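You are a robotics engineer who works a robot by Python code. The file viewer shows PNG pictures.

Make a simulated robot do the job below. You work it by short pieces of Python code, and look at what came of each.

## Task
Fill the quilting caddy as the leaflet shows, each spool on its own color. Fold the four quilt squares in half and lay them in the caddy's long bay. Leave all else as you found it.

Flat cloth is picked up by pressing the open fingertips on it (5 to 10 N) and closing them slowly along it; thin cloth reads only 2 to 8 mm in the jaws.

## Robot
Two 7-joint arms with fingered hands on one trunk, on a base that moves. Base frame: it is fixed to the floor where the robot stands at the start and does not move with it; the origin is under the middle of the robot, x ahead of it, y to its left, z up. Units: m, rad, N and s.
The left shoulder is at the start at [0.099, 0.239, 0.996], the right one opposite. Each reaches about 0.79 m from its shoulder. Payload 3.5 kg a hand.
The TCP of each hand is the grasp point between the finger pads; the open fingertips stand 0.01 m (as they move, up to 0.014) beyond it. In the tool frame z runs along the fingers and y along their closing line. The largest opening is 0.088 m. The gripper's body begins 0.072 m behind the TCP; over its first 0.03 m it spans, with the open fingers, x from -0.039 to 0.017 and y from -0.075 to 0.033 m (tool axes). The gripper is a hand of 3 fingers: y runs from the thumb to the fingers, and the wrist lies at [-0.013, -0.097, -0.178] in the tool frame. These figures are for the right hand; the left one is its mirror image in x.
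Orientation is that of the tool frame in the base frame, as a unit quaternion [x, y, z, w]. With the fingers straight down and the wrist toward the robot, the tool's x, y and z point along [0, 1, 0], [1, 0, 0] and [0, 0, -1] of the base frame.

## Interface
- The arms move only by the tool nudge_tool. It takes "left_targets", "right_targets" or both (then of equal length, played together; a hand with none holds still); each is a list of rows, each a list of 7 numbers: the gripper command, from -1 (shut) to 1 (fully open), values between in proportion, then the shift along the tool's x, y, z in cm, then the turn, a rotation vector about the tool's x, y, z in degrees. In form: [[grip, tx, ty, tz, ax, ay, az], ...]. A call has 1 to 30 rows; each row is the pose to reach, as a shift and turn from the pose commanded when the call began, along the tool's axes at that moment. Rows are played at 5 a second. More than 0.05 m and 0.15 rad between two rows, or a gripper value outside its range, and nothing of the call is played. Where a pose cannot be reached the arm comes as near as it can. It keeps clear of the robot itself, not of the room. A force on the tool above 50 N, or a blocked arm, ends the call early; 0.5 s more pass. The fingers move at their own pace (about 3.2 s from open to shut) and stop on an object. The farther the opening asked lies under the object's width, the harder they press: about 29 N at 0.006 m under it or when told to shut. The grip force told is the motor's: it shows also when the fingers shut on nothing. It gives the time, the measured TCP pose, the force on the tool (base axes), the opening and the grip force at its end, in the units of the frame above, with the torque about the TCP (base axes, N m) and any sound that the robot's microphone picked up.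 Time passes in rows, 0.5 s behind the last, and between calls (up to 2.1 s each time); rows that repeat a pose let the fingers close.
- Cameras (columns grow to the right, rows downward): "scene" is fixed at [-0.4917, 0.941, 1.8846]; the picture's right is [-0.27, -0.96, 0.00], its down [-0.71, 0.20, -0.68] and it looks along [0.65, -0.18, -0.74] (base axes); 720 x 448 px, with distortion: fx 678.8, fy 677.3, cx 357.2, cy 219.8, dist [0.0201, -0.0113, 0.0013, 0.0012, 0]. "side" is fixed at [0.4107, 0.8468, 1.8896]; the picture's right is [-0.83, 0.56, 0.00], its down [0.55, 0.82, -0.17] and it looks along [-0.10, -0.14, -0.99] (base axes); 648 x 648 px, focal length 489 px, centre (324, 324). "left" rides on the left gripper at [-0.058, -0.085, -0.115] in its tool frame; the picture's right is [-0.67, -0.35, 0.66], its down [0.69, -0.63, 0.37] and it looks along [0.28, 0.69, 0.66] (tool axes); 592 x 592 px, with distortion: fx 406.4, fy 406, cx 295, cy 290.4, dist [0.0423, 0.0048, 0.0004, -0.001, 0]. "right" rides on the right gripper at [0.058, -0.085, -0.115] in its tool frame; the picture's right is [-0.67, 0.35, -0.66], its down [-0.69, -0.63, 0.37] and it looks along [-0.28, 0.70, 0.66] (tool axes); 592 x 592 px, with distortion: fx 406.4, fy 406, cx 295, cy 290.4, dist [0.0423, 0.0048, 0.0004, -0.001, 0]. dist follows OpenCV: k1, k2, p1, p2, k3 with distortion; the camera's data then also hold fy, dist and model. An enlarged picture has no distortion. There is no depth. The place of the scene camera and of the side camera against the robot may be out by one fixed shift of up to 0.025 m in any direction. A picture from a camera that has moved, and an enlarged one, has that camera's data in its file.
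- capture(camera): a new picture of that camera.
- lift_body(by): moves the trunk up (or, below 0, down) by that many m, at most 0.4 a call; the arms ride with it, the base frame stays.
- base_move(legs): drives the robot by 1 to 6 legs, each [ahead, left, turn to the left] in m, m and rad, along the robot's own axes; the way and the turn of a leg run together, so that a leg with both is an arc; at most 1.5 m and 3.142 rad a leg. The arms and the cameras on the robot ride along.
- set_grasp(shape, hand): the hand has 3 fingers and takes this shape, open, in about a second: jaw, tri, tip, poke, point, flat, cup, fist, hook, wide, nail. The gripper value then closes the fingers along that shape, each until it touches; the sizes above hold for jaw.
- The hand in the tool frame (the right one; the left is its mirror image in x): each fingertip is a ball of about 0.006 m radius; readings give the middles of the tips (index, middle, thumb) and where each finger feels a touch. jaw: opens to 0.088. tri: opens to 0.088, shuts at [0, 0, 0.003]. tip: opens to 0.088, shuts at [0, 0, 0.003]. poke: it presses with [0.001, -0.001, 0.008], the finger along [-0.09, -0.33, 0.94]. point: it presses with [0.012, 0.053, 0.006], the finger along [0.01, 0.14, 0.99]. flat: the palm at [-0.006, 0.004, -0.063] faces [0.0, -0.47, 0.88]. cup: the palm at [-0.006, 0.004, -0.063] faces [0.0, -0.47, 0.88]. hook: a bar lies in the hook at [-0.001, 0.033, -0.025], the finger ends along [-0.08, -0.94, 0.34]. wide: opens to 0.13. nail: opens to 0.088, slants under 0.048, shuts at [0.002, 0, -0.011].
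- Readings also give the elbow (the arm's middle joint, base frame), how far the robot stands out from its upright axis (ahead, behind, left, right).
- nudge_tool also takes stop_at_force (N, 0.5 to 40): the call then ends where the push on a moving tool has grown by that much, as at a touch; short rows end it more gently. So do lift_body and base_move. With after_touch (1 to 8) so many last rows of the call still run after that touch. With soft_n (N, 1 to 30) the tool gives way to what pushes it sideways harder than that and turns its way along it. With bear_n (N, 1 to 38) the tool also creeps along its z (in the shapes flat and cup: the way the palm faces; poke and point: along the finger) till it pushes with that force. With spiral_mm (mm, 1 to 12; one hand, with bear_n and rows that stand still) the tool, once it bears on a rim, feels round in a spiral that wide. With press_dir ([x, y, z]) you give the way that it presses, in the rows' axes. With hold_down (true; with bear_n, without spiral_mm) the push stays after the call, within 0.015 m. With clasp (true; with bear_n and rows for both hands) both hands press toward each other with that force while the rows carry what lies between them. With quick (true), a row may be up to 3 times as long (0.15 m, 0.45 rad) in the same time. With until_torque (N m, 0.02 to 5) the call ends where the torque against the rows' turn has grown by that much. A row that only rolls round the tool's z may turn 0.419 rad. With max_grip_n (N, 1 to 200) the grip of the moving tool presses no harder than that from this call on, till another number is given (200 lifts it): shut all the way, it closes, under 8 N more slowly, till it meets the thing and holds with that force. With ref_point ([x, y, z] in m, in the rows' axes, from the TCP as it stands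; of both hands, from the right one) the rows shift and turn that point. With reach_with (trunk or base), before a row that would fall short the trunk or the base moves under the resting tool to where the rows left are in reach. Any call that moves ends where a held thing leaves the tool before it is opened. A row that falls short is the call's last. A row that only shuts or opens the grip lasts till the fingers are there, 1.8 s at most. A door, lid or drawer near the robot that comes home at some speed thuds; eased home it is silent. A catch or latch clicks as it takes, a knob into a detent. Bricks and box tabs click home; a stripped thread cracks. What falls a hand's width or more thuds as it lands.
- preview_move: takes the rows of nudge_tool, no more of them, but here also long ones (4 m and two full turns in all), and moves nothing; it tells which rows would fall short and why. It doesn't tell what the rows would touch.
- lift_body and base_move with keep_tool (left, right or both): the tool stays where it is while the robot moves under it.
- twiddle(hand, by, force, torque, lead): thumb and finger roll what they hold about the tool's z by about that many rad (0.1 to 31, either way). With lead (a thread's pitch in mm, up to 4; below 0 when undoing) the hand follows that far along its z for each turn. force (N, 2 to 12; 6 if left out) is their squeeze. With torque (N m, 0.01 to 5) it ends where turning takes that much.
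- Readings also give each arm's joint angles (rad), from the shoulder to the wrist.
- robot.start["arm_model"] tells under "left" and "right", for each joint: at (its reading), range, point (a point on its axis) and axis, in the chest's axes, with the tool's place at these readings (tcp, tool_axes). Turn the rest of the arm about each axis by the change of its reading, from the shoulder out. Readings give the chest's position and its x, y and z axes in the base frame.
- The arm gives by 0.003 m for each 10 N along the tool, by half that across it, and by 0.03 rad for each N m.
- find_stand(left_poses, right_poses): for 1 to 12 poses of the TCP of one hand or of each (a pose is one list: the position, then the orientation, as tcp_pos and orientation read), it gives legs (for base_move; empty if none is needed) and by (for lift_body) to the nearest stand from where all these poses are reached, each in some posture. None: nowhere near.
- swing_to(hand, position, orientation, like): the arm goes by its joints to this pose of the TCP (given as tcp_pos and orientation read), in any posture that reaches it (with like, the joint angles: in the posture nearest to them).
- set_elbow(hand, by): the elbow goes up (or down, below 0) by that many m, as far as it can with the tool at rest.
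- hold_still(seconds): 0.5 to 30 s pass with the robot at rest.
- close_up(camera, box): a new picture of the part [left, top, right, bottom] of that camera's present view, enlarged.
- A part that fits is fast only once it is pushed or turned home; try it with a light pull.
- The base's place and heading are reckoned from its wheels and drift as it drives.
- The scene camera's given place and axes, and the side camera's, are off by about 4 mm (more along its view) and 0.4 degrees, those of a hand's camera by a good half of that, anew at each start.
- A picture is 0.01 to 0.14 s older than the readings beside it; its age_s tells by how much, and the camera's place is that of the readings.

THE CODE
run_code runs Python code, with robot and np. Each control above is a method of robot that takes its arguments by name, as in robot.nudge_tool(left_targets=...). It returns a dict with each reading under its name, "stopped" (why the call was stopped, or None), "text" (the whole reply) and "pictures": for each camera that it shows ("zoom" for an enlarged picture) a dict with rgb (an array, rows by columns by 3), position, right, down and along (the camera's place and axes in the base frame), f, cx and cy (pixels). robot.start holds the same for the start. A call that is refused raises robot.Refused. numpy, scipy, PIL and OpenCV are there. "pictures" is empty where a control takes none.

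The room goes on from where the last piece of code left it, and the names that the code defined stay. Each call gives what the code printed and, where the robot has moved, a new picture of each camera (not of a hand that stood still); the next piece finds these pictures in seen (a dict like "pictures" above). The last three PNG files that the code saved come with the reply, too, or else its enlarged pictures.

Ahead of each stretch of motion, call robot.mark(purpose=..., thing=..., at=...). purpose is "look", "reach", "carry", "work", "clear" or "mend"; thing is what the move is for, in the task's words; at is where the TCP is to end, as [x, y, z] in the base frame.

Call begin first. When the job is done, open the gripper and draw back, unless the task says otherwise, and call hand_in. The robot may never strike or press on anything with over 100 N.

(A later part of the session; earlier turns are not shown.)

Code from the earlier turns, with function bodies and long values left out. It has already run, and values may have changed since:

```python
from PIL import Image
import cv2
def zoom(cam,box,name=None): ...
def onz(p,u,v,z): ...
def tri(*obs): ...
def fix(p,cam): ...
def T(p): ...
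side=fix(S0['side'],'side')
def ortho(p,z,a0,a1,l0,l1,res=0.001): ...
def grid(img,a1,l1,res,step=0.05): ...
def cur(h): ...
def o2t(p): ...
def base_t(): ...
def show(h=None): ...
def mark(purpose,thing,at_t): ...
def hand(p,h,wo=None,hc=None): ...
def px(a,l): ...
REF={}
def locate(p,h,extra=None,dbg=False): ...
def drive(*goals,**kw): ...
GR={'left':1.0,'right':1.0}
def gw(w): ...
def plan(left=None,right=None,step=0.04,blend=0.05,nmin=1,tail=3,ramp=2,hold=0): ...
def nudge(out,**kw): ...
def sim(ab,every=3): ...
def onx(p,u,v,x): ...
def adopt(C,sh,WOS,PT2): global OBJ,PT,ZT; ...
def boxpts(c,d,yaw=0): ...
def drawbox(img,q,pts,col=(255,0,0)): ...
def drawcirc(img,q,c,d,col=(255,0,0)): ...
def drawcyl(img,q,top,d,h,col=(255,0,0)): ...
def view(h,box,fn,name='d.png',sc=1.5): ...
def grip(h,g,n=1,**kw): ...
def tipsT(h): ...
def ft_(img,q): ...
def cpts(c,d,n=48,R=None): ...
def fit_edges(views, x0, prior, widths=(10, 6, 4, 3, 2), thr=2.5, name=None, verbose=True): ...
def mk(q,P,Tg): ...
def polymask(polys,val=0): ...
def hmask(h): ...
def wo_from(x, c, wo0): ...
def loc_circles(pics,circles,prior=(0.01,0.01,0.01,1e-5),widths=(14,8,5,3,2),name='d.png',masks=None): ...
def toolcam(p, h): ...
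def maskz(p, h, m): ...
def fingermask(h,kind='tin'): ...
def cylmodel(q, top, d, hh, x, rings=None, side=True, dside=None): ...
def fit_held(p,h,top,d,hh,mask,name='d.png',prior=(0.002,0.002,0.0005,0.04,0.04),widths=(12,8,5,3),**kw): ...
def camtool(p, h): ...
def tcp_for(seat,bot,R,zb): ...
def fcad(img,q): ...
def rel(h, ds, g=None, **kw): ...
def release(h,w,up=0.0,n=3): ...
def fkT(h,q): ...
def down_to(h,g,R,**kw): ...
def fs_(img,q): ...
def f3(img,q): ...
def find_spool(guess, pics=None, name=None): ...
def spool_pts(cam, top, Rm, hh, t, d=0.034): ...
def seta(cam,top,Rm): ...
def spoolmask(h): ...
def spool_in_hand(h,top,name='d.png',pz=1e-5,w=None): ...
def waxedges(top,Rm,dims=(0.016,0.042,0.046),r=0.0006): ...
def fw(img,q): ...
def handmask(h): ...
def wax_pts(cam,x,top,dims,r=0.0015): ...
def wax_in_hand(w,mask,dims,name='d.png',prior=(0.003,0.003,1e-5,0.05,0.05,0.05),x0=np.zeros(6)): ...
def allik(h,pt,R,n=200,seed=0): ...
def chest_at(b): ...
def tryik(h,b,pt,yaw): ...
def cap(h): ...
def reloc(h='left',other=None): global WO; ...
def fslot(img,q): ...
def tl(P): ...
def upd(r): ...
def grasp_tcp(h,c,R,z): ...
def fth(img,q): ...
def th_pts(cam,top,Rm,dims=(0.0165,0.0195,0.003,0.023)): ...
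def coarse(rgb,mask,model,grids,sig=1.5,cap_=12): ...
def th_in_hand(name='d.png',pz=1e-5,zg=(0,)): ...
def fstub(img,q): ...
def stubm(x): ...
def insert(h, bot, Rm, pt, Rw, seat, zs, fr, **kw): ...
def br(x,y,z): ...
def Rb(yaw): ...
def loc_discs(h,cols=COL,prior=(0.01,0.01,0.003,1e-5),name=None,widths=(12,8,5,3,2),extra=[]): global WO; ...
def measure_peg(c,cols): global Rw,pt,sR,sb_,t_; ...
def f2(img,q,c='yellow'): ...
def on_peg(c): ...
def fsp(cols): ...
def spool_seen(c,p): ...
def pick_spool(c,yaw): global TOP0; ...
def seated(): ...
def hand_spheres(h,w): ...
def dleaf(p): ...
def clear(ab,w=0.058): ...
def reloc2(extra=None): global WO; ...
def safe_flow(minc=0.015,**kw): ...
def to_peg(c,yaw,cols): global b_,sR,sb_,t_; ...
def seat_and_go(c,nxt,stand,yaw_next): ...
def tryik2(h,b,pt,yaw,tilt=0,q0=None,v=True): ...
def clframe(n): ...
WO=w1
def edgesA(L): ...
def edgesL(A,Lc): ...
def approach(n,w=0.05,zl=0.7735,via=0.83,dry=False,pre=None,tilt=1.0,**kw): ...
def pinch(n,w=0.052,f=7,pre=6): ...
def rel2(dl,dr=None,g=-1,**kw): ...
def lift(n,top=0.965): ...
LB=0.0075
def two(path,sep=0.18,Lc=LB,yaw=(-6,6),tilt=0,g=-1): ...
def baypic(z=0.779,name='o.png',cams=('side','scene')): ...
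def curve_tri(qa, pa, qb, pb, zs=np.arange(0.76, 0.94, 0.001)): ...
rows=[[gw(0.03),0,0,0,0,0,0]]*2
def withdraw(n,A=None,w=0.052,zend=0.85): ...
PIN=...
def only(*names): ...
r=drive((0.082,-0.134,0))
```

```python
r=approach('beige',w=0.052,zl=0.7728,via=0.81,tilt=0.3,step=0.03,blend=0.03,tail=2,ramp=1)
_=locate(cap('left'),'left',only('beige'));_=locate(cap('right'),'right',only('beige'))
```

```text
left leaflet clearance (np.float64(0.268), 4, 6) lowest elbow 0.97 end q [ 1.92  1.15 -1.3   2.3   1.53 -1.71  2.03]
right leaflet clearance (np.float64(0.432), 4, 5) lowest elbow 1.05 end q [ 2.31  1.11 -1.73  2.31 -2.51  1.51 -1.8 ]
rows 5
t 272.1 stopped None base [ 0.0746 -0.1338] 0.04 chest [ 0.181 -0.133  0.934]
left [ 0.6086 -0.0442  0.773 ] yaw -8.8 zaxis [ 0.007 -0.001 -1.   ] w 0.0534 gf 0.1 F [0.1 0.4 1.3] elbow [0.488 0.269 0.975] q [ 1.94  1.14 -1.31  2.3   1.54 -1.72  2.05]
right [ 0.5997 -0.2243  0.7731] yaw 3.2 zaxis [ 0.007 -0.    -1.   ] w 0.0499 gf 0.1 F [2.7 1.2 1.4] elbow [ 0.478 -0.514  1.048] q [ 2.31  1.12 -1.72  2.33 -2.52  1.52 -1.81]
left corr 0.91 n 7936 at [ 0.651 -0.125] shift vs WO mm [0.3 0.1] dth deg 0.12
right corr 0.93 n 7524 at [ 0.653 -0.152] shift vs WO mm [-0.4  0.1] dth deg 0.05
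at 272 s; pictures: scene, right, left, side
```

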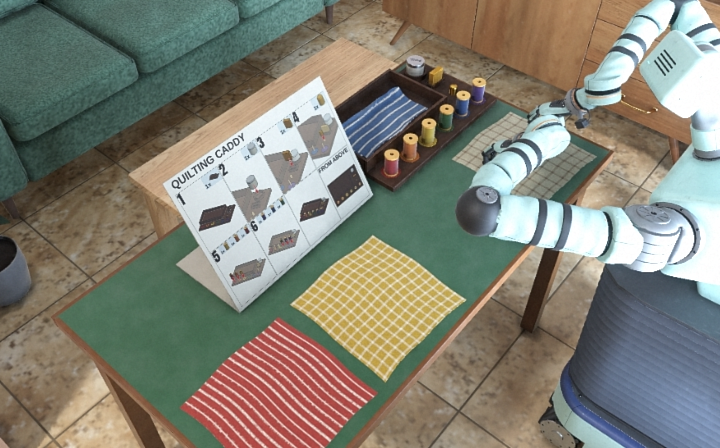

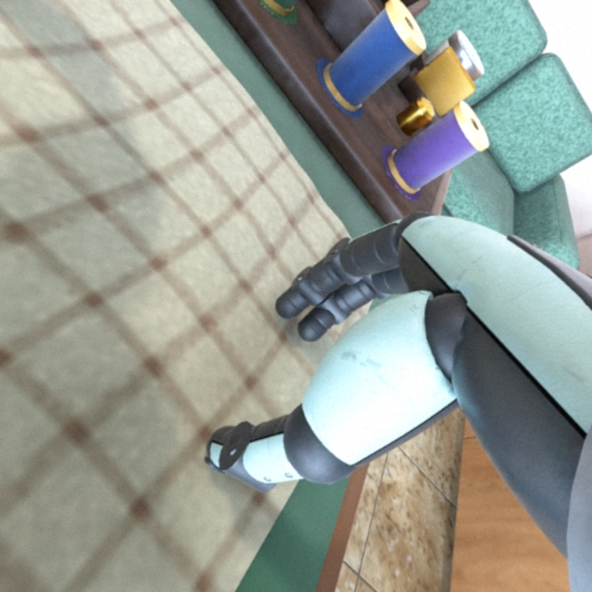

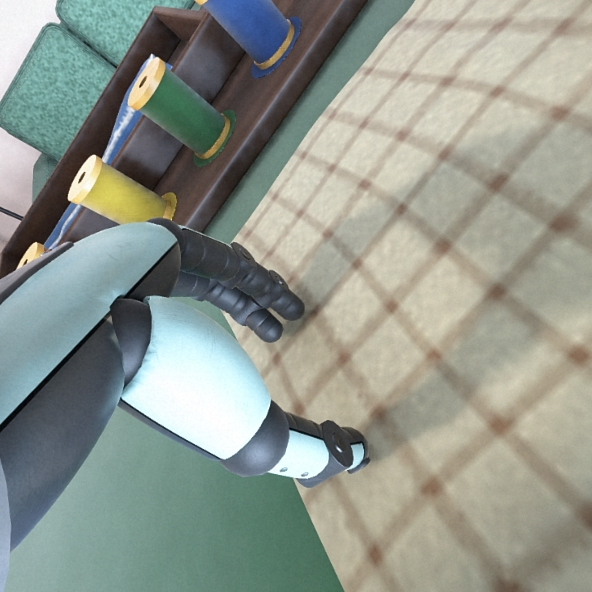

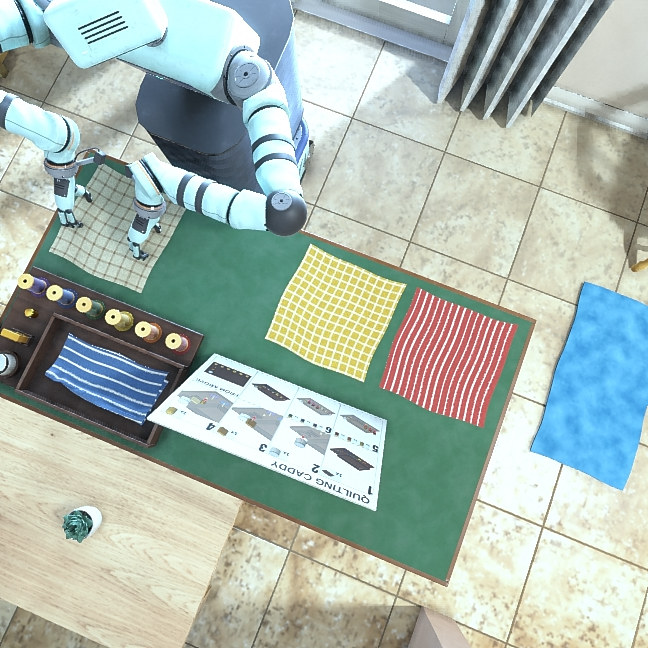

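```python
def pinch(n,zc=0.7686,z0=0.7728):
    p=o2t(cur('left')[0]);mark('work',n+' quilt square',[p[0],p[1],0.7705]);d=(z0-zc)*100;g=GR['left']
    rows=[[g,0,0,0.7*d,0,0,0],[g,0,0,d,0,0,0]]+[[-1,0,0,d,0,0,0]]*3
    r=nudge({'left_targets':rows,'right_targets':rows});show();print({k:v for k,v in r.items() if 'touch' in k or 'mean' in k or 'fingertips' in k});return r
r=pinch('beige')
```

```text
t 277.1 stopped None base [ 0.0747 -0.1338] 0.04 chest [ 0.18  -0.133  0.934]
left [ 0.6085 -0.0444  0.7698] yaw -8.8 zaxis [ 0.007 -0.001 -1.   ] w 0.0 gf 28.8 F [-3.1 -0.9  2.5] elbow [0.489 0.269 0.972] q [ 1.93  1.14 -1.31  2.3   1.53 -1.71  2.05]
right [ 0.5998 -0.2245  0.7703] yaw 3.2 zaxis [ 0.008  0.002 -1.   ] w 0.0 gf 28.9 F [1.6 0.1 4. ] elbow [ 0.479 -0.513  1.046] q [ 2.3   1.12 -1.72  2.32 -2.52  1.52 -1.8 ]
{'left_mean force': [-2.23, -1.99, 1.82], 'left_fingertips': [[-0.0055, -0.0025, 0.0012], [0.0094, -0.0045, 0.0018], [-0.0014, -0.0139, 0.0028]], 'right_mean force': [1.04, 1.31, 2.85], 'right_fingertips': [[0.0045, 0.0075, 0.0029], [-0.0078, -0.0137, -0.0039], [0.0032, -0.0013, -0.0002]]}
at 277 s; pictures: scene, right, left, side
```

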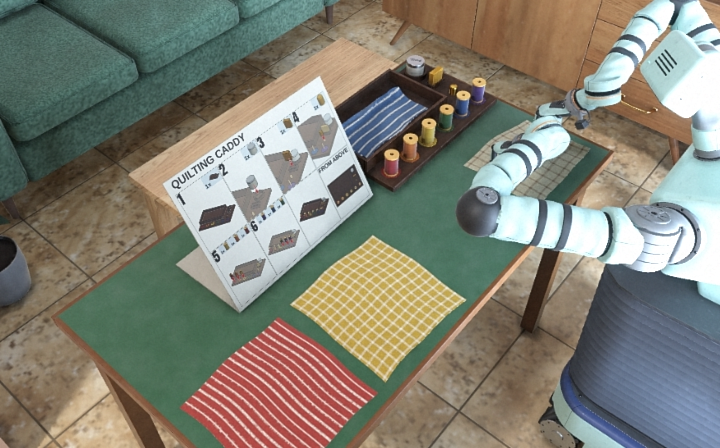

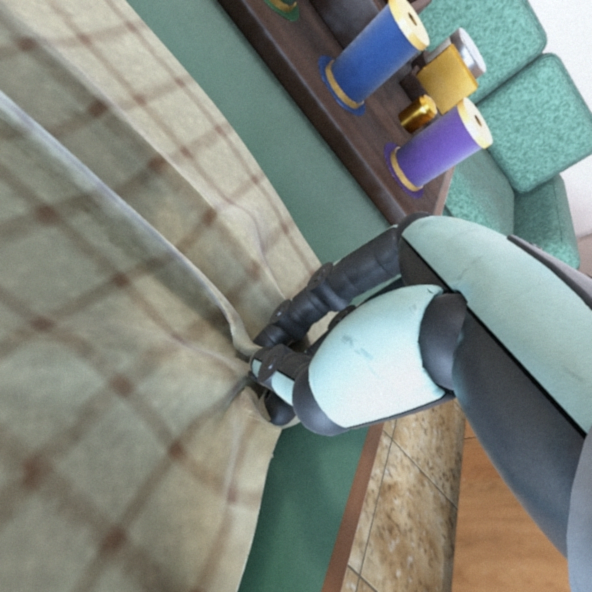

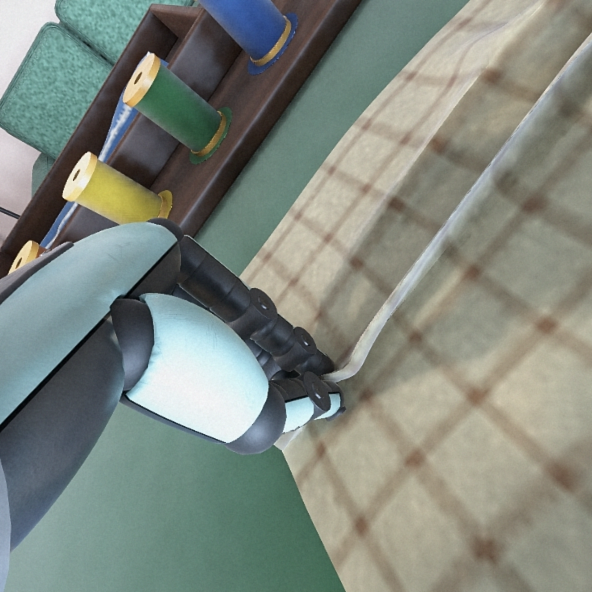

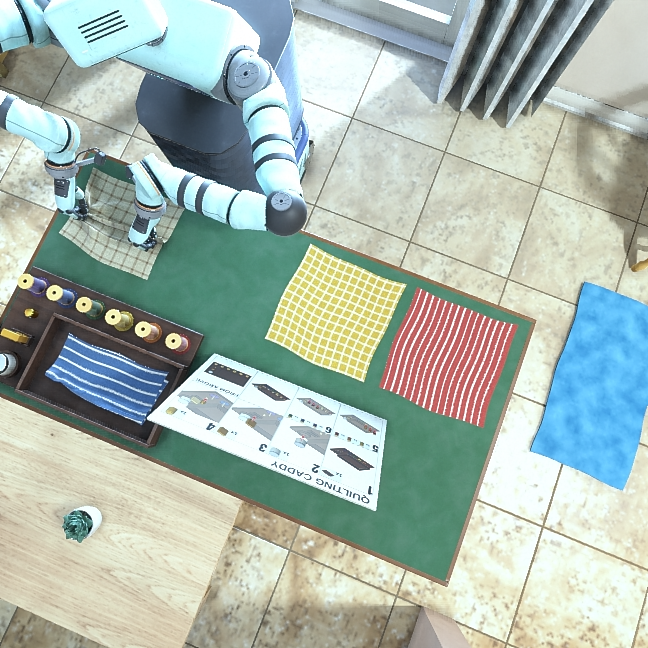

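```python
w=zoom('right',[180,290,360,470]);Image.fromarray(w['rgb']).save('r.png')
r=lift('beige')
w2=zoom('side',[0,130,160,290]);Image.fromarray(w2['rgb']).save('s.png')
```

```text
t 280.5 stopped None base [ 0.0746 -0.1338] 0.04 chest [ 0.181 -0.133  0.934]
left [ 0.6089 -0.0443  0.9656] yaw -8.8 zaxis [ 0.006  0.001 -1.   ] w 0.0 gf 28.9 F [-1.3 -0.9  2. ] elbow [0.457 0.257 1.077] q [ 2.38  1.19 -1.19  2.04  2.15 -1.91  1.87]
right [ 0.6004 -0.2239  0.966 ] yaw 3.2 zaxis [ 0.005  0.003 -1.   ] w 0.0 gf 28.9 F [ 1.4  1.9 -0.2] elbow [ 0.423 -0.519  1.125] q [ 2.67  1.21 -1.53  2.06 -2.04  1.72 -2.3 ]
{'left_fingertips': [[-0.0052, -0.0027, 0.0013], [0.0097, -0.0051, 0.0007], [-0.0019, -0.0131, 0.0026]], 'right_fingertips': [[0.0045, 0.0075, 0.0029], [-0.0078, -0.0137, -0.0039], [0.0032, -0.0013, -0.0002]]}
at 281 s; pictures: scene, right, left, side, r.png, s.png
```

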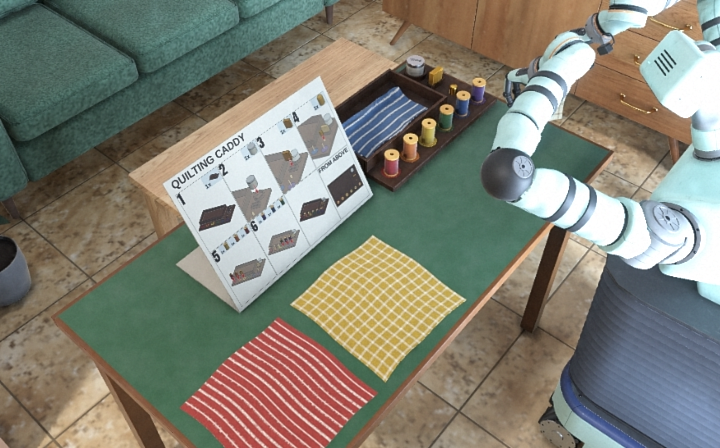

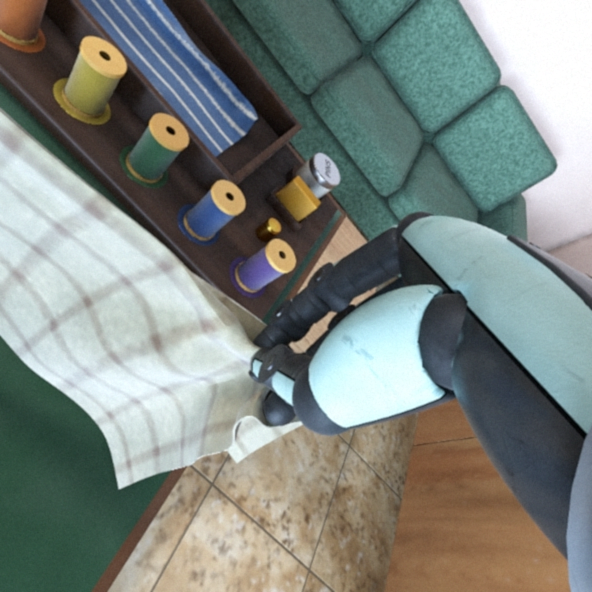

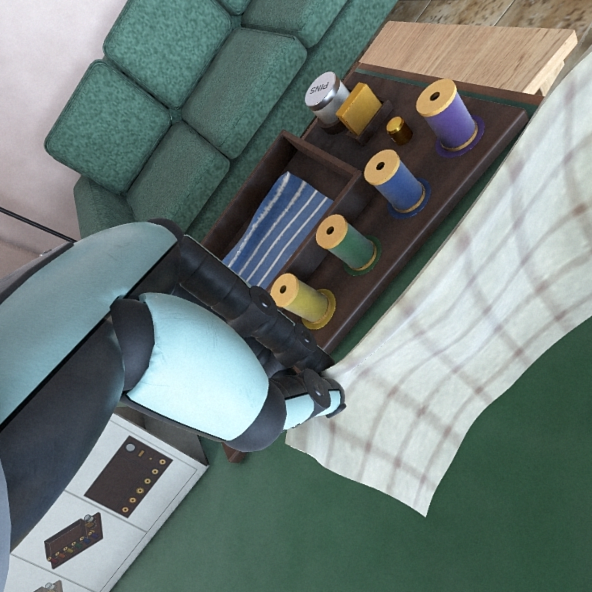

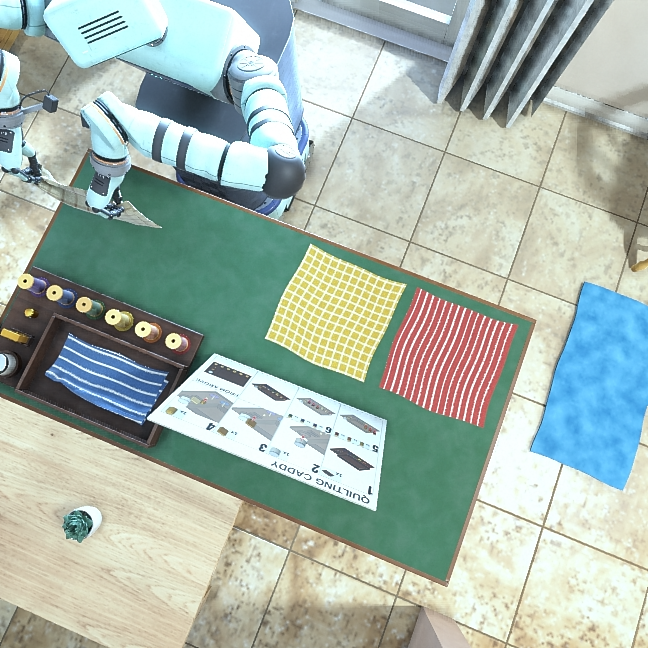

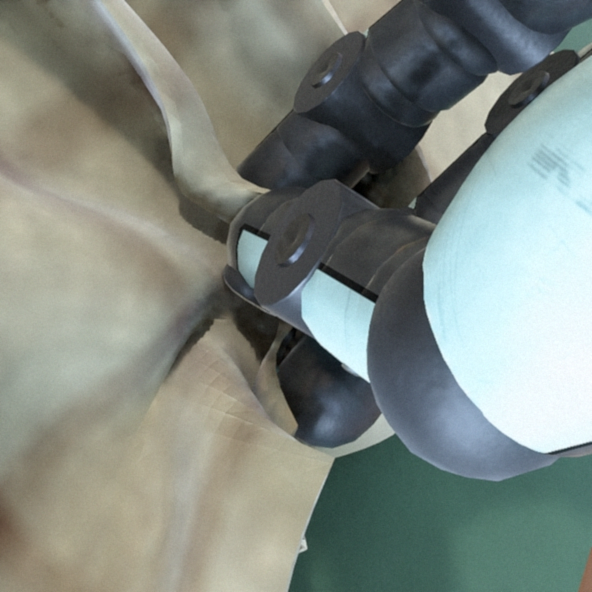

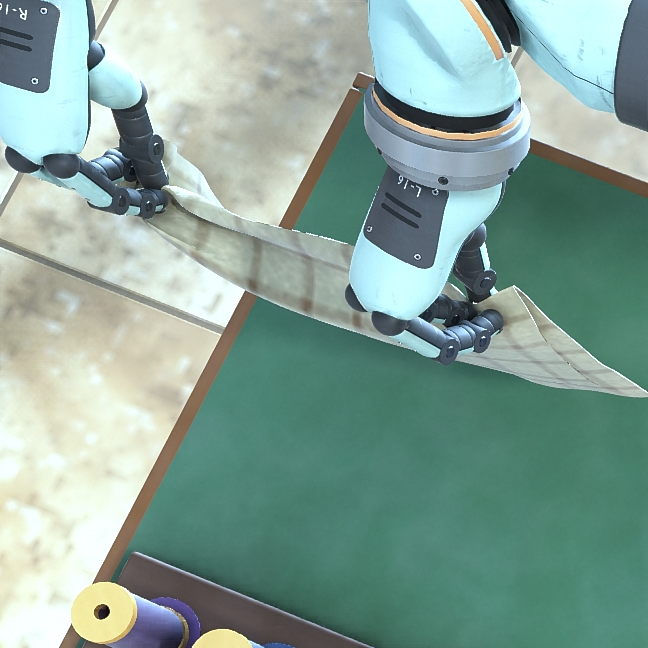

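```python
mark('carry','beige quilt square',[0.975,0.0975,0.797])
r=drive((0.187,0.004,0))
def baycheck():
    pl=cap('left');pr=cap('right')
    ims=[grid(ortho(q,0.81,0.76,1.08,-0.26,0.24,0.001),1.08,0.24,0.001) for q in(hand(pl,'left'),hand(pr,'right'))]
    for im in ims:
        for a0,a1,l0,l1 in((0.849,1.036,-0.152,0.167),):cv2.rectangle(im,(int(round((0.24-l1)*1000)),int(round((1.08-a1)*1000))),(int(round((0.24-l0)*1000)),int(round((1.08-a0)*1000))),(0,255,0),1)
    Image.fromarray(cv2.resize(np.hstack(ims),None,fx=1.4,fy=1.4,interpolation=cv2.INTER_CUBIC)).save('o.png');return pl,pr
pl,pr=baycheck()
w2=zoom('side',[40,190,220,370]);Image.fromarray(w2['rgb']).save('s.png')
w3=zoom('scene',[400,40,540,180]);Image.fromarray(w3['rgb']).save('s2.png')
```

```text
t 283.2 stopped None base [0.1867 0.0042] -0.36 chest [0.293 0.004 0.934]
left [0.7209 0.0913 0.9663] yaw -9.0 zaxis [ 0.006  0.001 -1.   ] w 0.0 gf 28.3 F [-2.1  0.8  0.3] elbow [0.57  0.393 1.077] q [ 2.38  1.2  -1.19  2.04  2.15 -1.91  1.87]
right [ 0.7112 -0.0885  0.9664] yaw 3.0 zaxis [ 0.006  0.001 -1.   ] w 0.0 gf 28.8 F [ 1.8  1.1 -1.9] elbow [ 0.533 -0.382  1.125] q [ 2.67  1.21 -1.53  2.06 -2.04  1.72 -2.3 ]
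at 285 s; pictures: scene, right, left, side, o.png, s.png, s2.png
```

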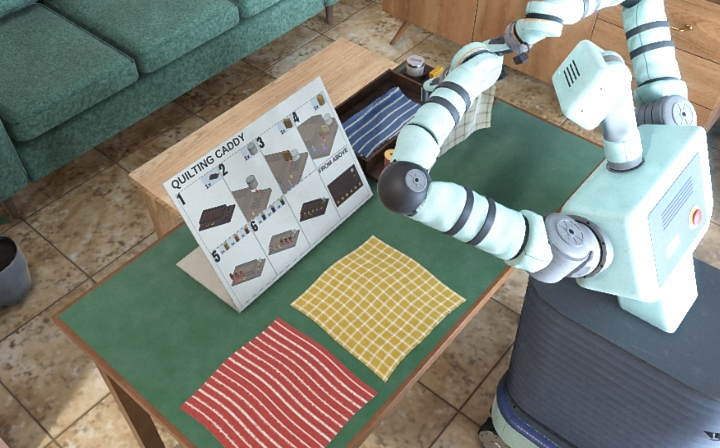

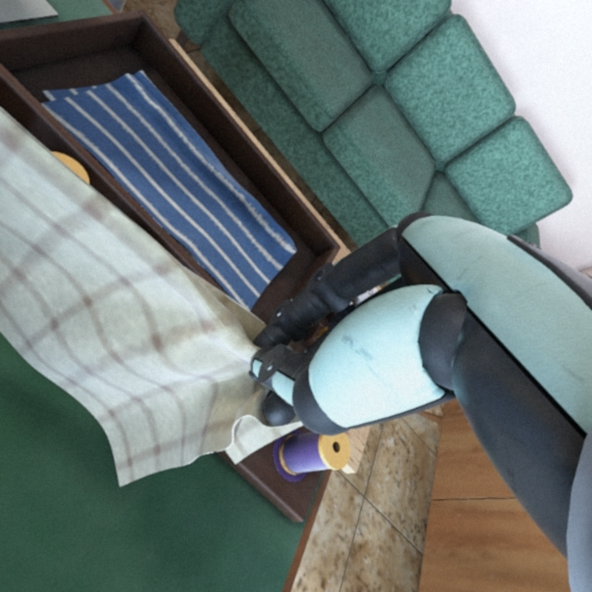

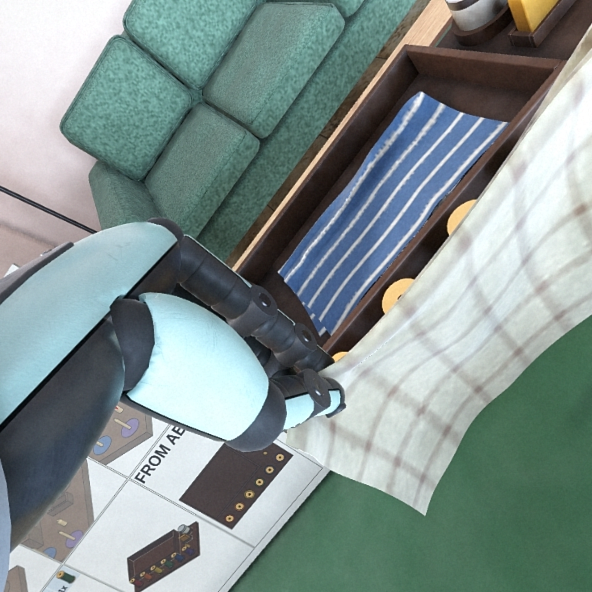

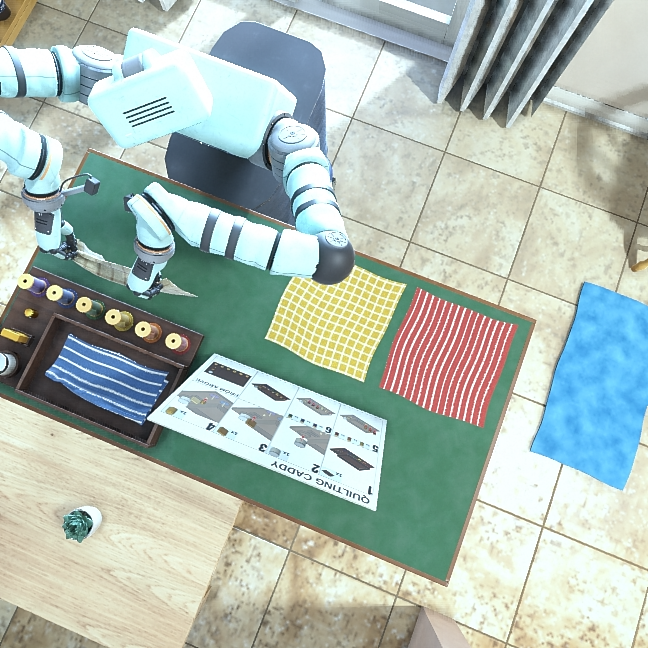

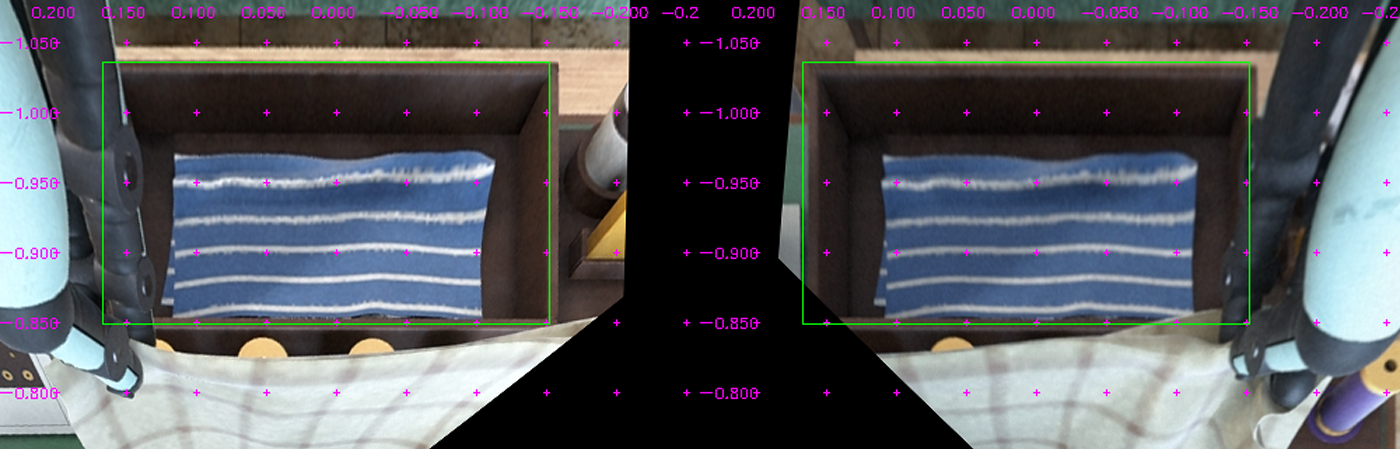

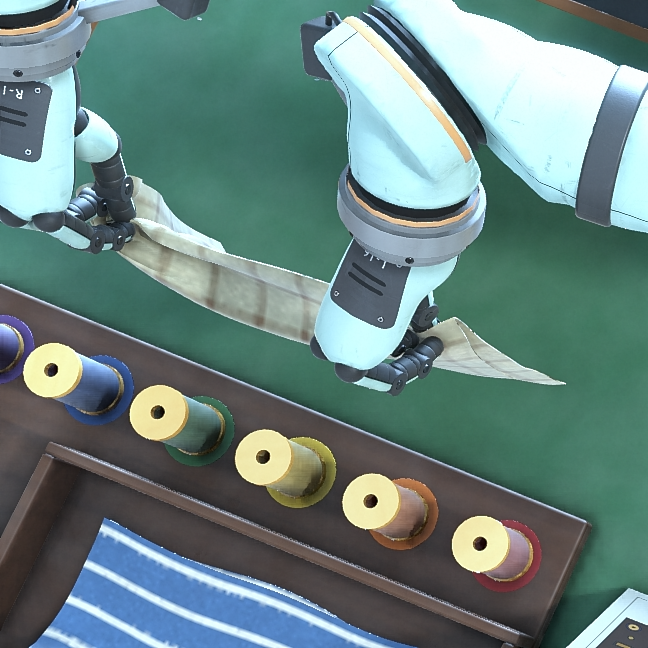

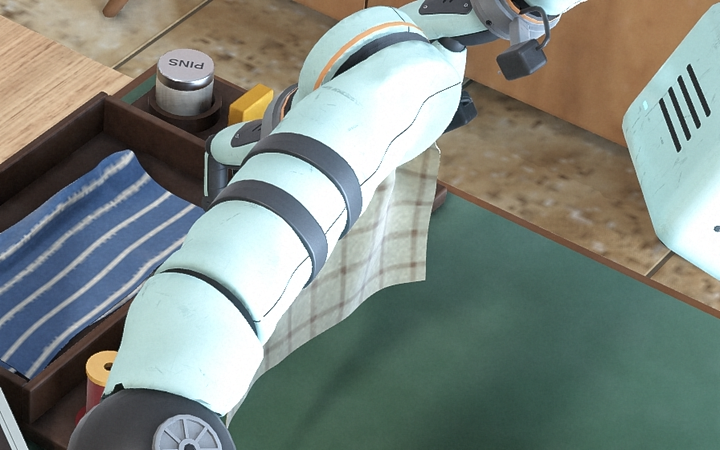

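```python
WO=wo_from([0.0005,0.0055,0],[0.94,0],WO);show()
ql=hand(pl,'left');qr=hand(pr,'right');qs=fix(w2,'side');qc=fix(w3,'scene')
P,e=tri((qr,120,486),(qc,425,281));print('right near corner',T(P).round(4),e)
P,e=tri((ql,426,516),(qs,566,383));print('left corner',T(P).round(4),e)
hem_c=[(425,281),(392,284),(360,300),(330,325),(290,355),(260,380),(240,405)]
for p in[(100,430),(60,385),(20,350)]:print('near hem',curve_tri(qr,p,qc,hem_c,np.arange(0.8,0.92,0.001)))
for p in[(585,318),(530,360),(480,412)]:print('near hem',curve_tri(ql,p,qc,hem_c,np.arange(0.8,0.92,0.001)))
```

```text
t 283.2 stopped None base [0.1872 0.0097] -0.36 chest [0.293 0.009 0.934]
left [0.7214 0.0968 0.9663] yaw -9.0 zaxis [ 0.006  0.001 -1.   ] w 0.0 gf 28.3 F [-2.1  0.8  0.3] elbow [0.571 0.399 1.077] q [ 2.38  1.2  -1.19  2.04  2.15 -1.91  1.87]
right [ 0.7117 -0.083   0.9664] yaw 3.0 zaxis [ 0.006  0.001 -1.   ] w 0.0 gf 28.8 F [ 1.8  1.1 -1.9] elbow [ 0.534 -0.377  1.125] q [ 2.67  1.21 -1.53  2.06 -2.04  1.72 -2.3 ]
right near corner [ 0.6885 -0.1014  0.8267] [0.0, 0.0]
left corner [0.6965 0.1394 0.8414] [0.0011, 0.0011]
near hem (array([ 0.7012, -0.0711,  0.835 ]), np.float64(0.0))
near hem (array([ 0.7038, -0.0389,  0.842 ]), np.float64(0.2))
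near hem (array([ 0.7049, -0.013 ,  0.842 ]), np.float64(0.1))
near hem (array([0.7076, 0.0064, 0.839 ]), np.float64(0.0))
near hem (array([0.7155, 0.0392, 0.83  ]), np.float64(0.0))
near hem (array([0.7191, 0.0807, 0.82  ]), np.float64(0.0))
at 285 s; pictures: none, as the robot has not moved
```

```python
ridge=[(138,219),(170,232),(215,250),(270,265),(325,282)]
for p in[(2,110),(50,150),(100,193),(150,237),(200,276)]:print('ridge',curve_tri(qr,p,qs,ridge,np.arange(0.9,1.0,0.001)))
w4=zoom('side',[150,265,205,320]);Image.fromarray(w4['rgb']).save('s.png')
w5=zoom('left',[250,380,450,580]);Image.fromarray(w5['rgb']).save('l.png')
w6=zoom('right',[100,330,330,560]);Image.fromarray(w6['rgb']).save('r.png')
```

```text
ridge (array([0.7104, 0.0318, 0.967 ]), np.float64(0.7))
ridge (array([0.7113, 0.0168, 0.968 ]), np.float64(0.0))
ridge (array([ 0.7129, -0.0003,  0.968 ]), np.float64(0.0))
ridge (array([ 0.7153, -0.0196,  0.967 ]), np.float64(0.6))
ridge (array([ 0.7163, -0.04  ,  0.97  ]), np.float64(0.5))
at 285 s; pictures: s.png, l.png, r.png
```

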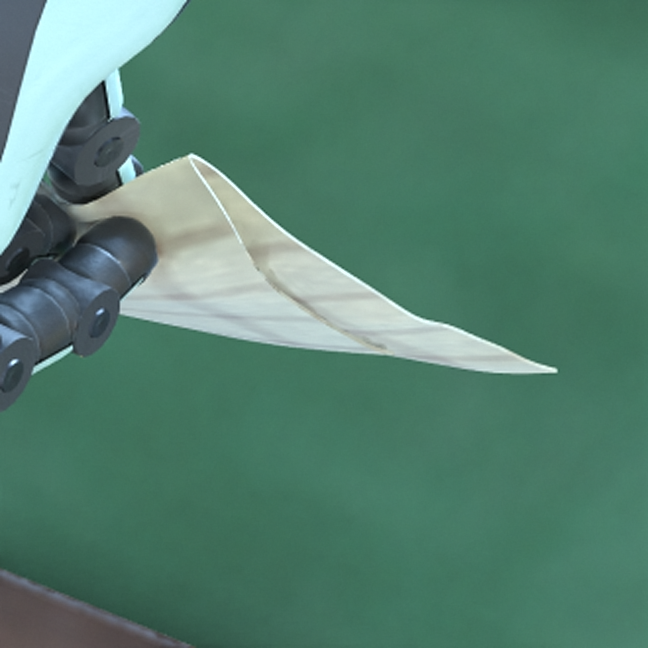

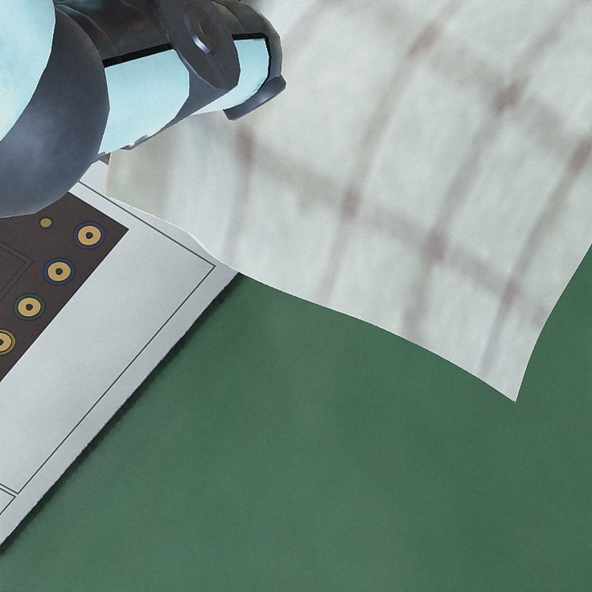

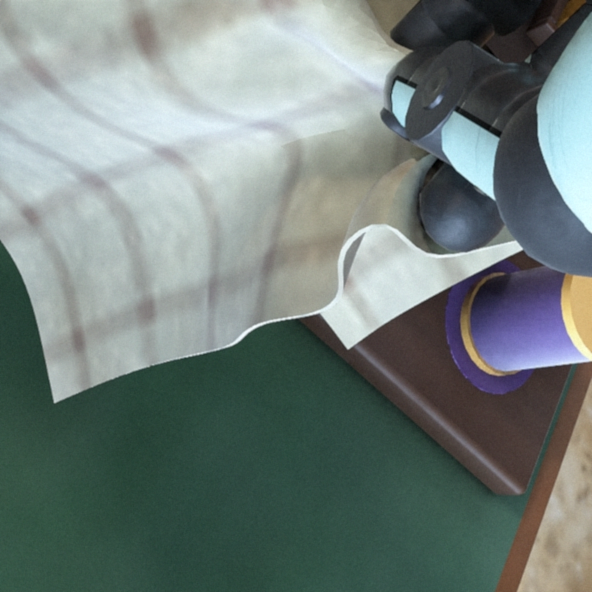

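```python
q4=fix(w4,'side');q6=hand(w6,'right');q5=hand(w5,'left')
P,e=tri((q4,556,370),(q5,516,401));print('left near',T(P).round(4),e)
P,e=tri((q4,190,155),(q5,107,190));print('left apex',T(P).round(4),e)
for z in(0.84,0.85,0.86,0.87,0.88):print(z,'left far',T(onz(q4,388,352,z)).round(3),'right far',T(onz(q6,349,348,z)).round(3))
```

```text
left near [0.6966 0.1395 0.8417] [0.0011, 0.0011]
left apex [0.7016 0.1139 0.9754] [0.0011, 0.0011]
0.84 left far [0.706 0.108 0.84 ] right far [ 0.734 -0.152  0.84 ]
0.85 left far [0.707 0.112 0.85 ] right far [ 0.73  -0.147  0.85 ]
0.86 left far [0.708 0.115 0.86 ] right far [ 0.725 -0.142  0.86 ]
0.87 left far [0.709 0.119 0.87 ] right far [ 0.721 -0.136  0.87 ]
0.88 left far [0.71  0.122 0.88 ] right far [ 0.716 -0.131  0.88 ]
at 285 s; pictures: none, as the robot has not moved
```

```python
o=ortho(side,0.7603,0.45,0.75,-0.285,0.015,0.0004);Image.fromarray(grid(o,0.75,0.015,0.0004)).save('o.png')
def enh(im):
    g=cv2.cvtColor(im,cv2.COLOR_RGB2LAB);g[...,0]=cv2.createCLAHE(4,(4,4)).apply(g[...,0]);return cv2.cvtColor(g,cv2.COLOR_LAB2RGB)
Image.fromarray(np.hstack([enh(pl['rgb']),enh(pr['rgb'])])).save('h.png')
w7=zoom('side',[70,230,205,310]);Image.fromarray(cv2.resize(enh(w7['rgb']),None,fx=2,fy=2,interpolation=cv2.INTER_CUBIC)).save('s.png');print(w7['rgb'].shape)
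```

```text
(648, 648, 3)
at 285 s; pictures: o.png, h.png, s.png
```

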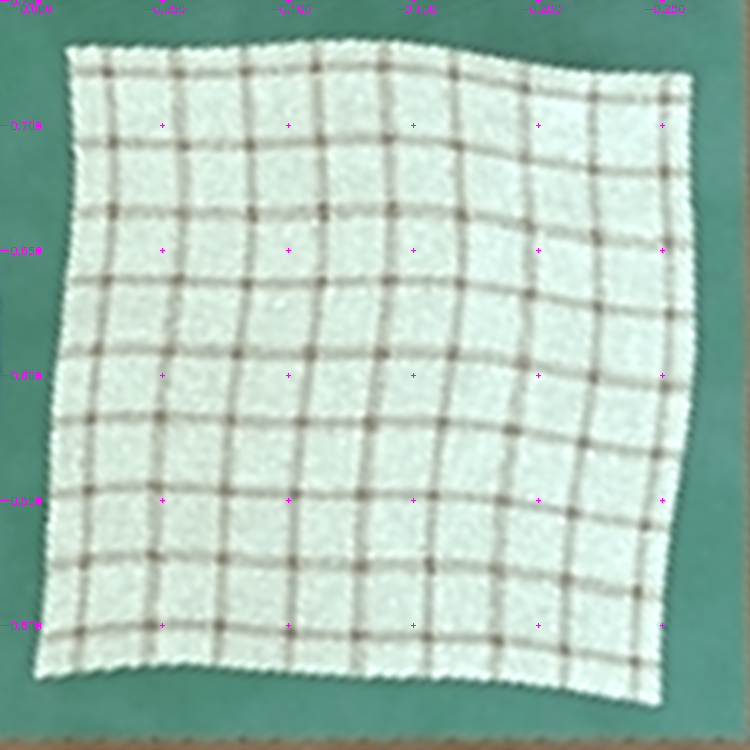

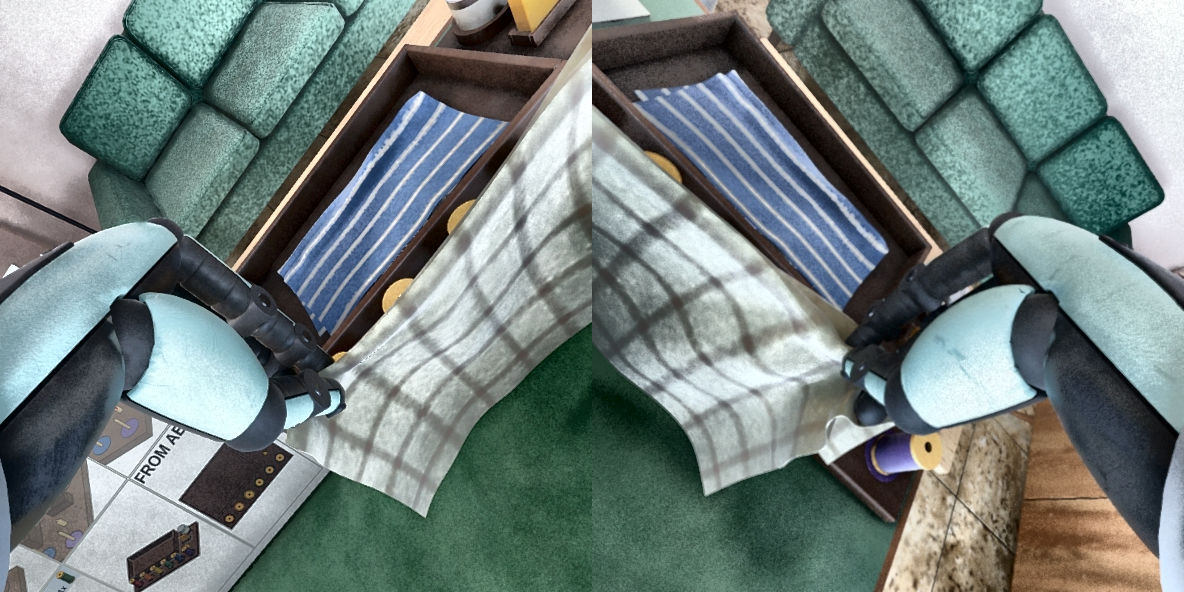

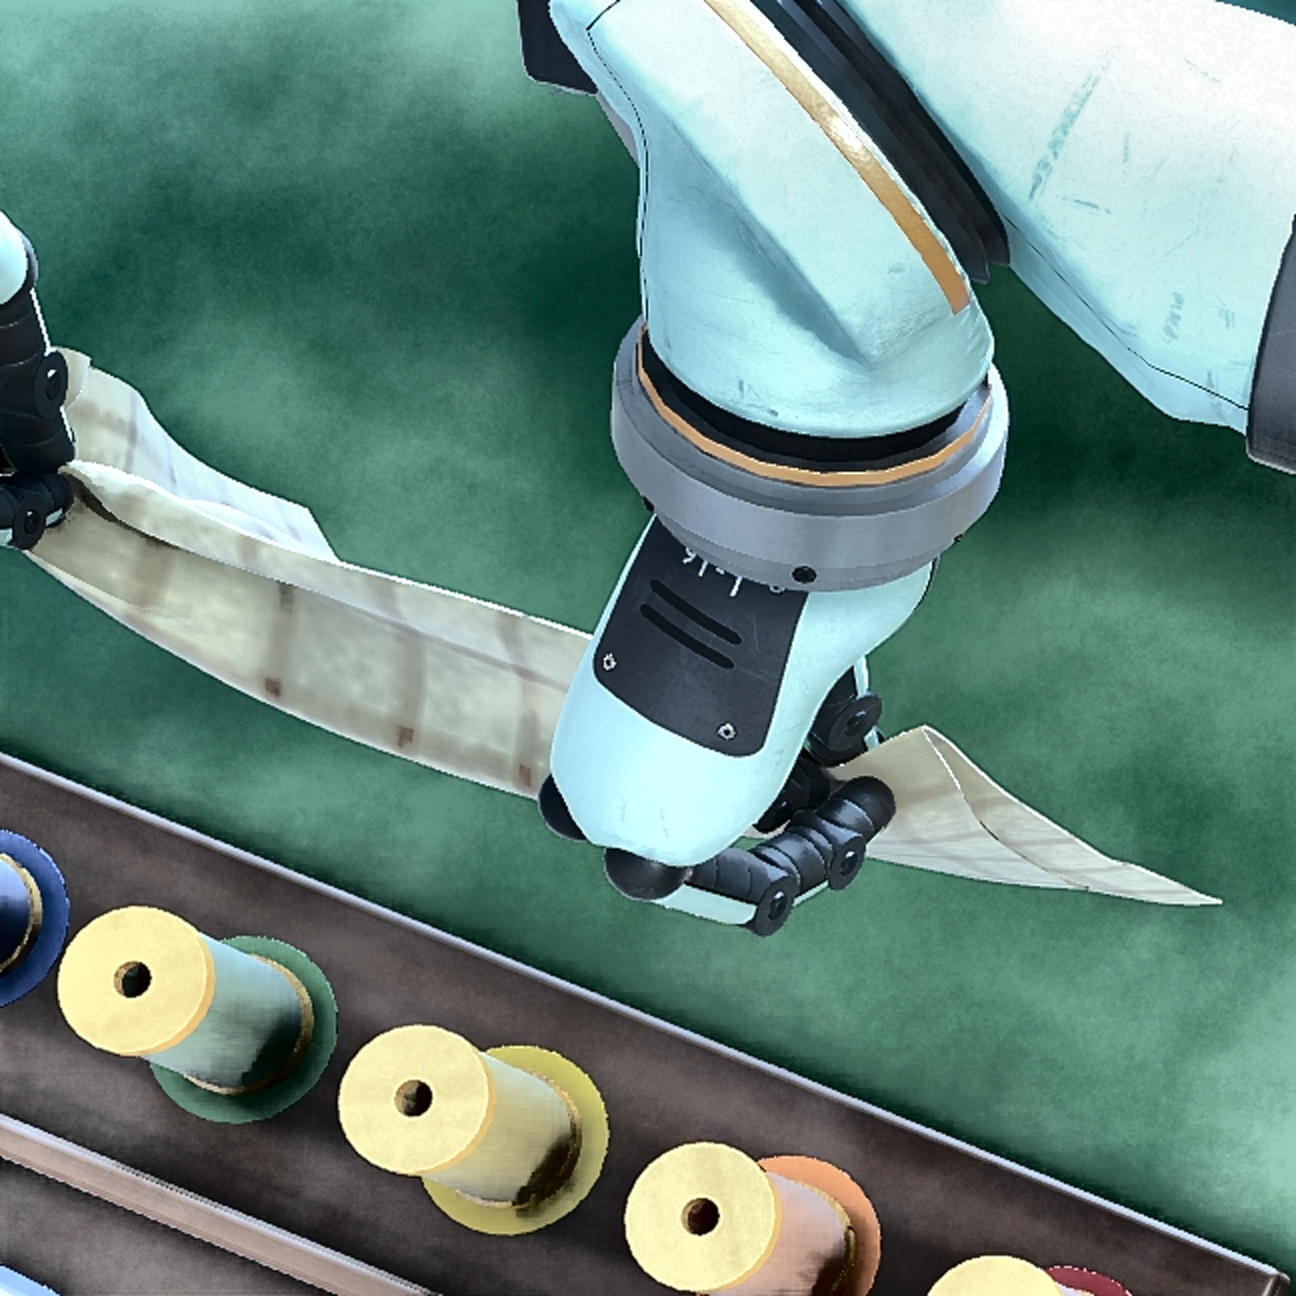

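```python
W1=two([(0.78,0.982,1),(0.88,0.982,6),(1.008,0.952,16),(1.018,0.924,16)],Lc=0.010)
out,ab=plan(**W1,step=0.028,blend=0.025,ramp=3,tail=3);print(robot.preview_move(**out)['text']);clear(ab);sim(ab,2)
```

```text
every row is in reach
left fingertips at the last pose, as now bent (base frame): [[0.81, 0.602, 0.921], [0.8, 0.613, 0.921], [0.799, 0.601, 0.918]]
right fingertips at the last pose, as now bent (base frame): [[0.906, 0.463, 0.923], [0.896, 0.439, 0.924], [0.899, 0.455, 0.925]]
left leaflet clearance (np.float64(0.03), 14, 11) lowest elbow 0.99 end q [ 2.09  0.72 -1.1   0.94  1.37 -1.28  1.02]
right leaflet clearance (np.float64(0.216), 14, 13) lowest elbow 1.03 end q [ 2.27  0.71 -1.52  0.9  -2.11  1.07 -2.7 ]
left 0 [0.728 0.097 0.968] elbow [0.576 0.397 1.074] q [ 2.36  1.19 -1.19  2.02  2.14 -1.91  1.85] err 0.000
left 2 [0.76  0.099 0.977] elbow [0.584 0.387 1.071] q [ 2.34  1.15 -1.19  1.89  2.1  -1.91  1.79] err 0.000
left 4 [0.812 0.1   0.982] elbow [0.6   0.371 1.059] q [ 2.29  1.08 -1.17  1.71  1.99 -1.88  1.66] err 0.000
left 6 [0.865 0.1   0.982] elbow [0.615 0.353 1.045] q [ 2.24  1.   -1.13  1.53  1.85 -1.8   1.5 ] err 0.000
left 8 [0.917 0.1   0.973] elbow [0.629 0.334 1.028] q [ 2.18  0.91 -1.11  1.35  1.68 -1.67  1.34] err 0.000
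left 10 [0.969 0.1   0.961] elbow [0.64  0.311 1.012] q [ 2.14  0.82 -1.09  1.16  1.52 -1.5   1.18] err 0.000
left 12 [1.009 0.1   0.942] elbow [0.648 0.289 0.998] q [ 2.11  0.74 -1.09  0.98  1.4  -1.33  1.04] err 0.000
left 14 [1.018 0.1   0.924] elbow [0.651 0.285 0.989] q [ 2.09  0.72 -1.1   0.94  1.37 -1.28  1.02] err 0.000
right 0 [ 0.718 -0.083  0.968] elbow [ 0.541 -0.376  1.122] q [ 2.66  1.19 -1.54  2.03 -2.05  1.71 -2.31] err 0.000
right 2 [ 0.751 -0.081  0.975] elbow [ 0.55  -0.368  1.119] q [ 2.63  1.16 -1.55  1.91 -2.04  1.66 -2.41] err 0.000
right 4 [ 0.805 -0.08   0.982] elbow [ 0.566 -0.352  1.112] q [ 2.58  1.09 -1.57  1.71 -2.05  1.58 -2.52] err 0.000
right 6 [ 0.86  -0.08   0.982] elbow [ 0.583 -0.333  1.102] q [ 2.53  1.01 -1.57  1.52 -2.06  1.49 -2.59] err 0.000
right 8 [ 0.914 -0.08   0.974] elbow [ 0.602 -0.314  1.085] q [ 2.46  0.93 -1.57  1.34 -2.09  1.37 -2.63] err 0.000
right 10 [ 0.967 -0.08   0.962] elbow [ 0.62  -0.29   1.064] q [ 2.38  0.84 -1.55  1.13 -2.11  1.24 -2.67] err 0.000
right 12 [ 1.009 -0.08   0.942] elbow [ 0.634 -0.266  1.04 ] q [ 2.31  0.74 -1.53  0.94 -2.11  1.11 -2.7 ] err 0.000
right 14 [ 1.018 -0.08   0.924] elbow [ 0.638 -0.261  1.029] q [ 2.27  0.71 -1.52  0.9  -2.11  1.07 -2.7 ] err 0.000
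at 285 s; pictures: scene, side
```

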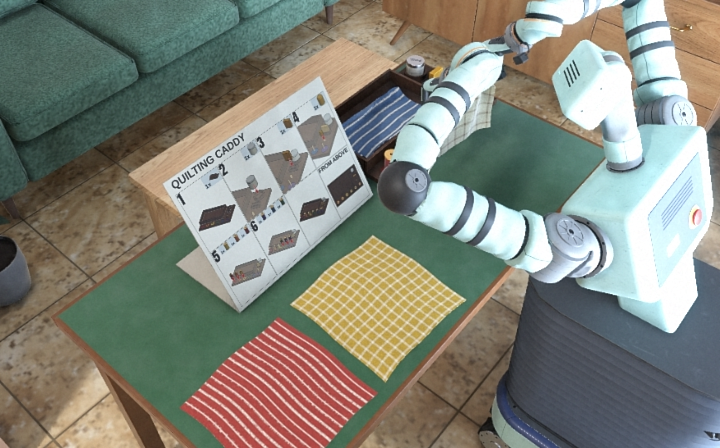

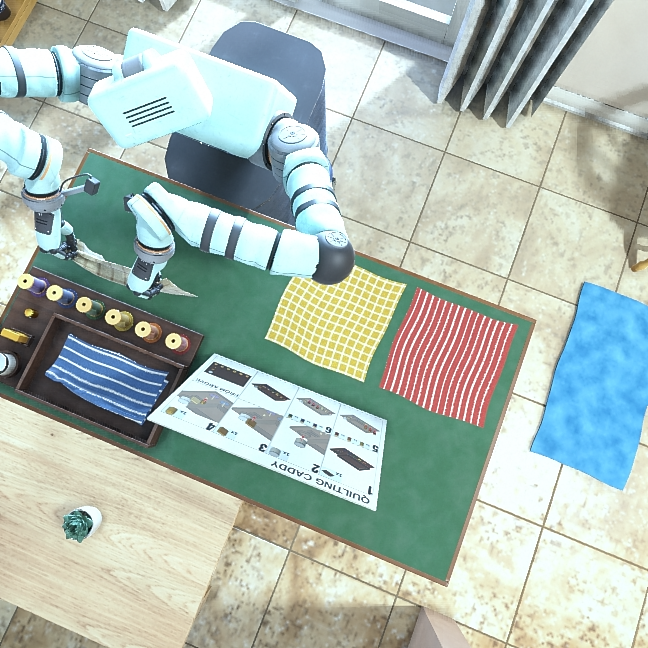

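```python
mark('carry','beige quilt square',[0.918,0.10,0.798])
W1=two([(0.78,0.982,1),(0.88,0.982,6),(1.008,0.952,14),(1.018,0.924,14)],Lc=0.010)
r=safe_flow(**W1,step=0.028,blend=0.025,ramp=3,tail=3)
baypic(z=0.785)
```

```text
left leaflet clearance (np.float64(0.03), 14, 11) lowest elbow 0.99 end q [ 2.1   0.69 -1.1   0.89  1.42 -1.31  0.99]
right leaflet clearance (np.float64(0.216), 14, 13) lowest elbow 1.03 end q [ 2.28  0.68 -1.52  0.84 -2.07  1.1  -2.77]
rows 15
t 288.9 stopped None base [0.1871 0.0096] -0.36 chest [0.295 0.01  0.934]
left [1.0195 0.0997 0.9246] yaw -6.3 zaxis [ 0.245 -0.025 -0.969] w 0.0 gf 28.9 F [-2.1 -0.4  2.6] elbow [0.649 0.28  0.995] q [ 2.11  0.7  -1.09  0.9   1.41 -1.32  1.  ]
right [ 1.0195 -0.0802  0.9238] yaw 6.0 zaxis [ 0.24   0.023 -0.971] w 0.0 gf 29.0 F [1.5 1.4 0.6] elbow [ 0.635 -0.255  1.034] q [ 2.28  0.7  -1.52  0.86 -2.07  1.11 -2.76]
at 289 s; pictures: scene, right, left, side, o.png
```

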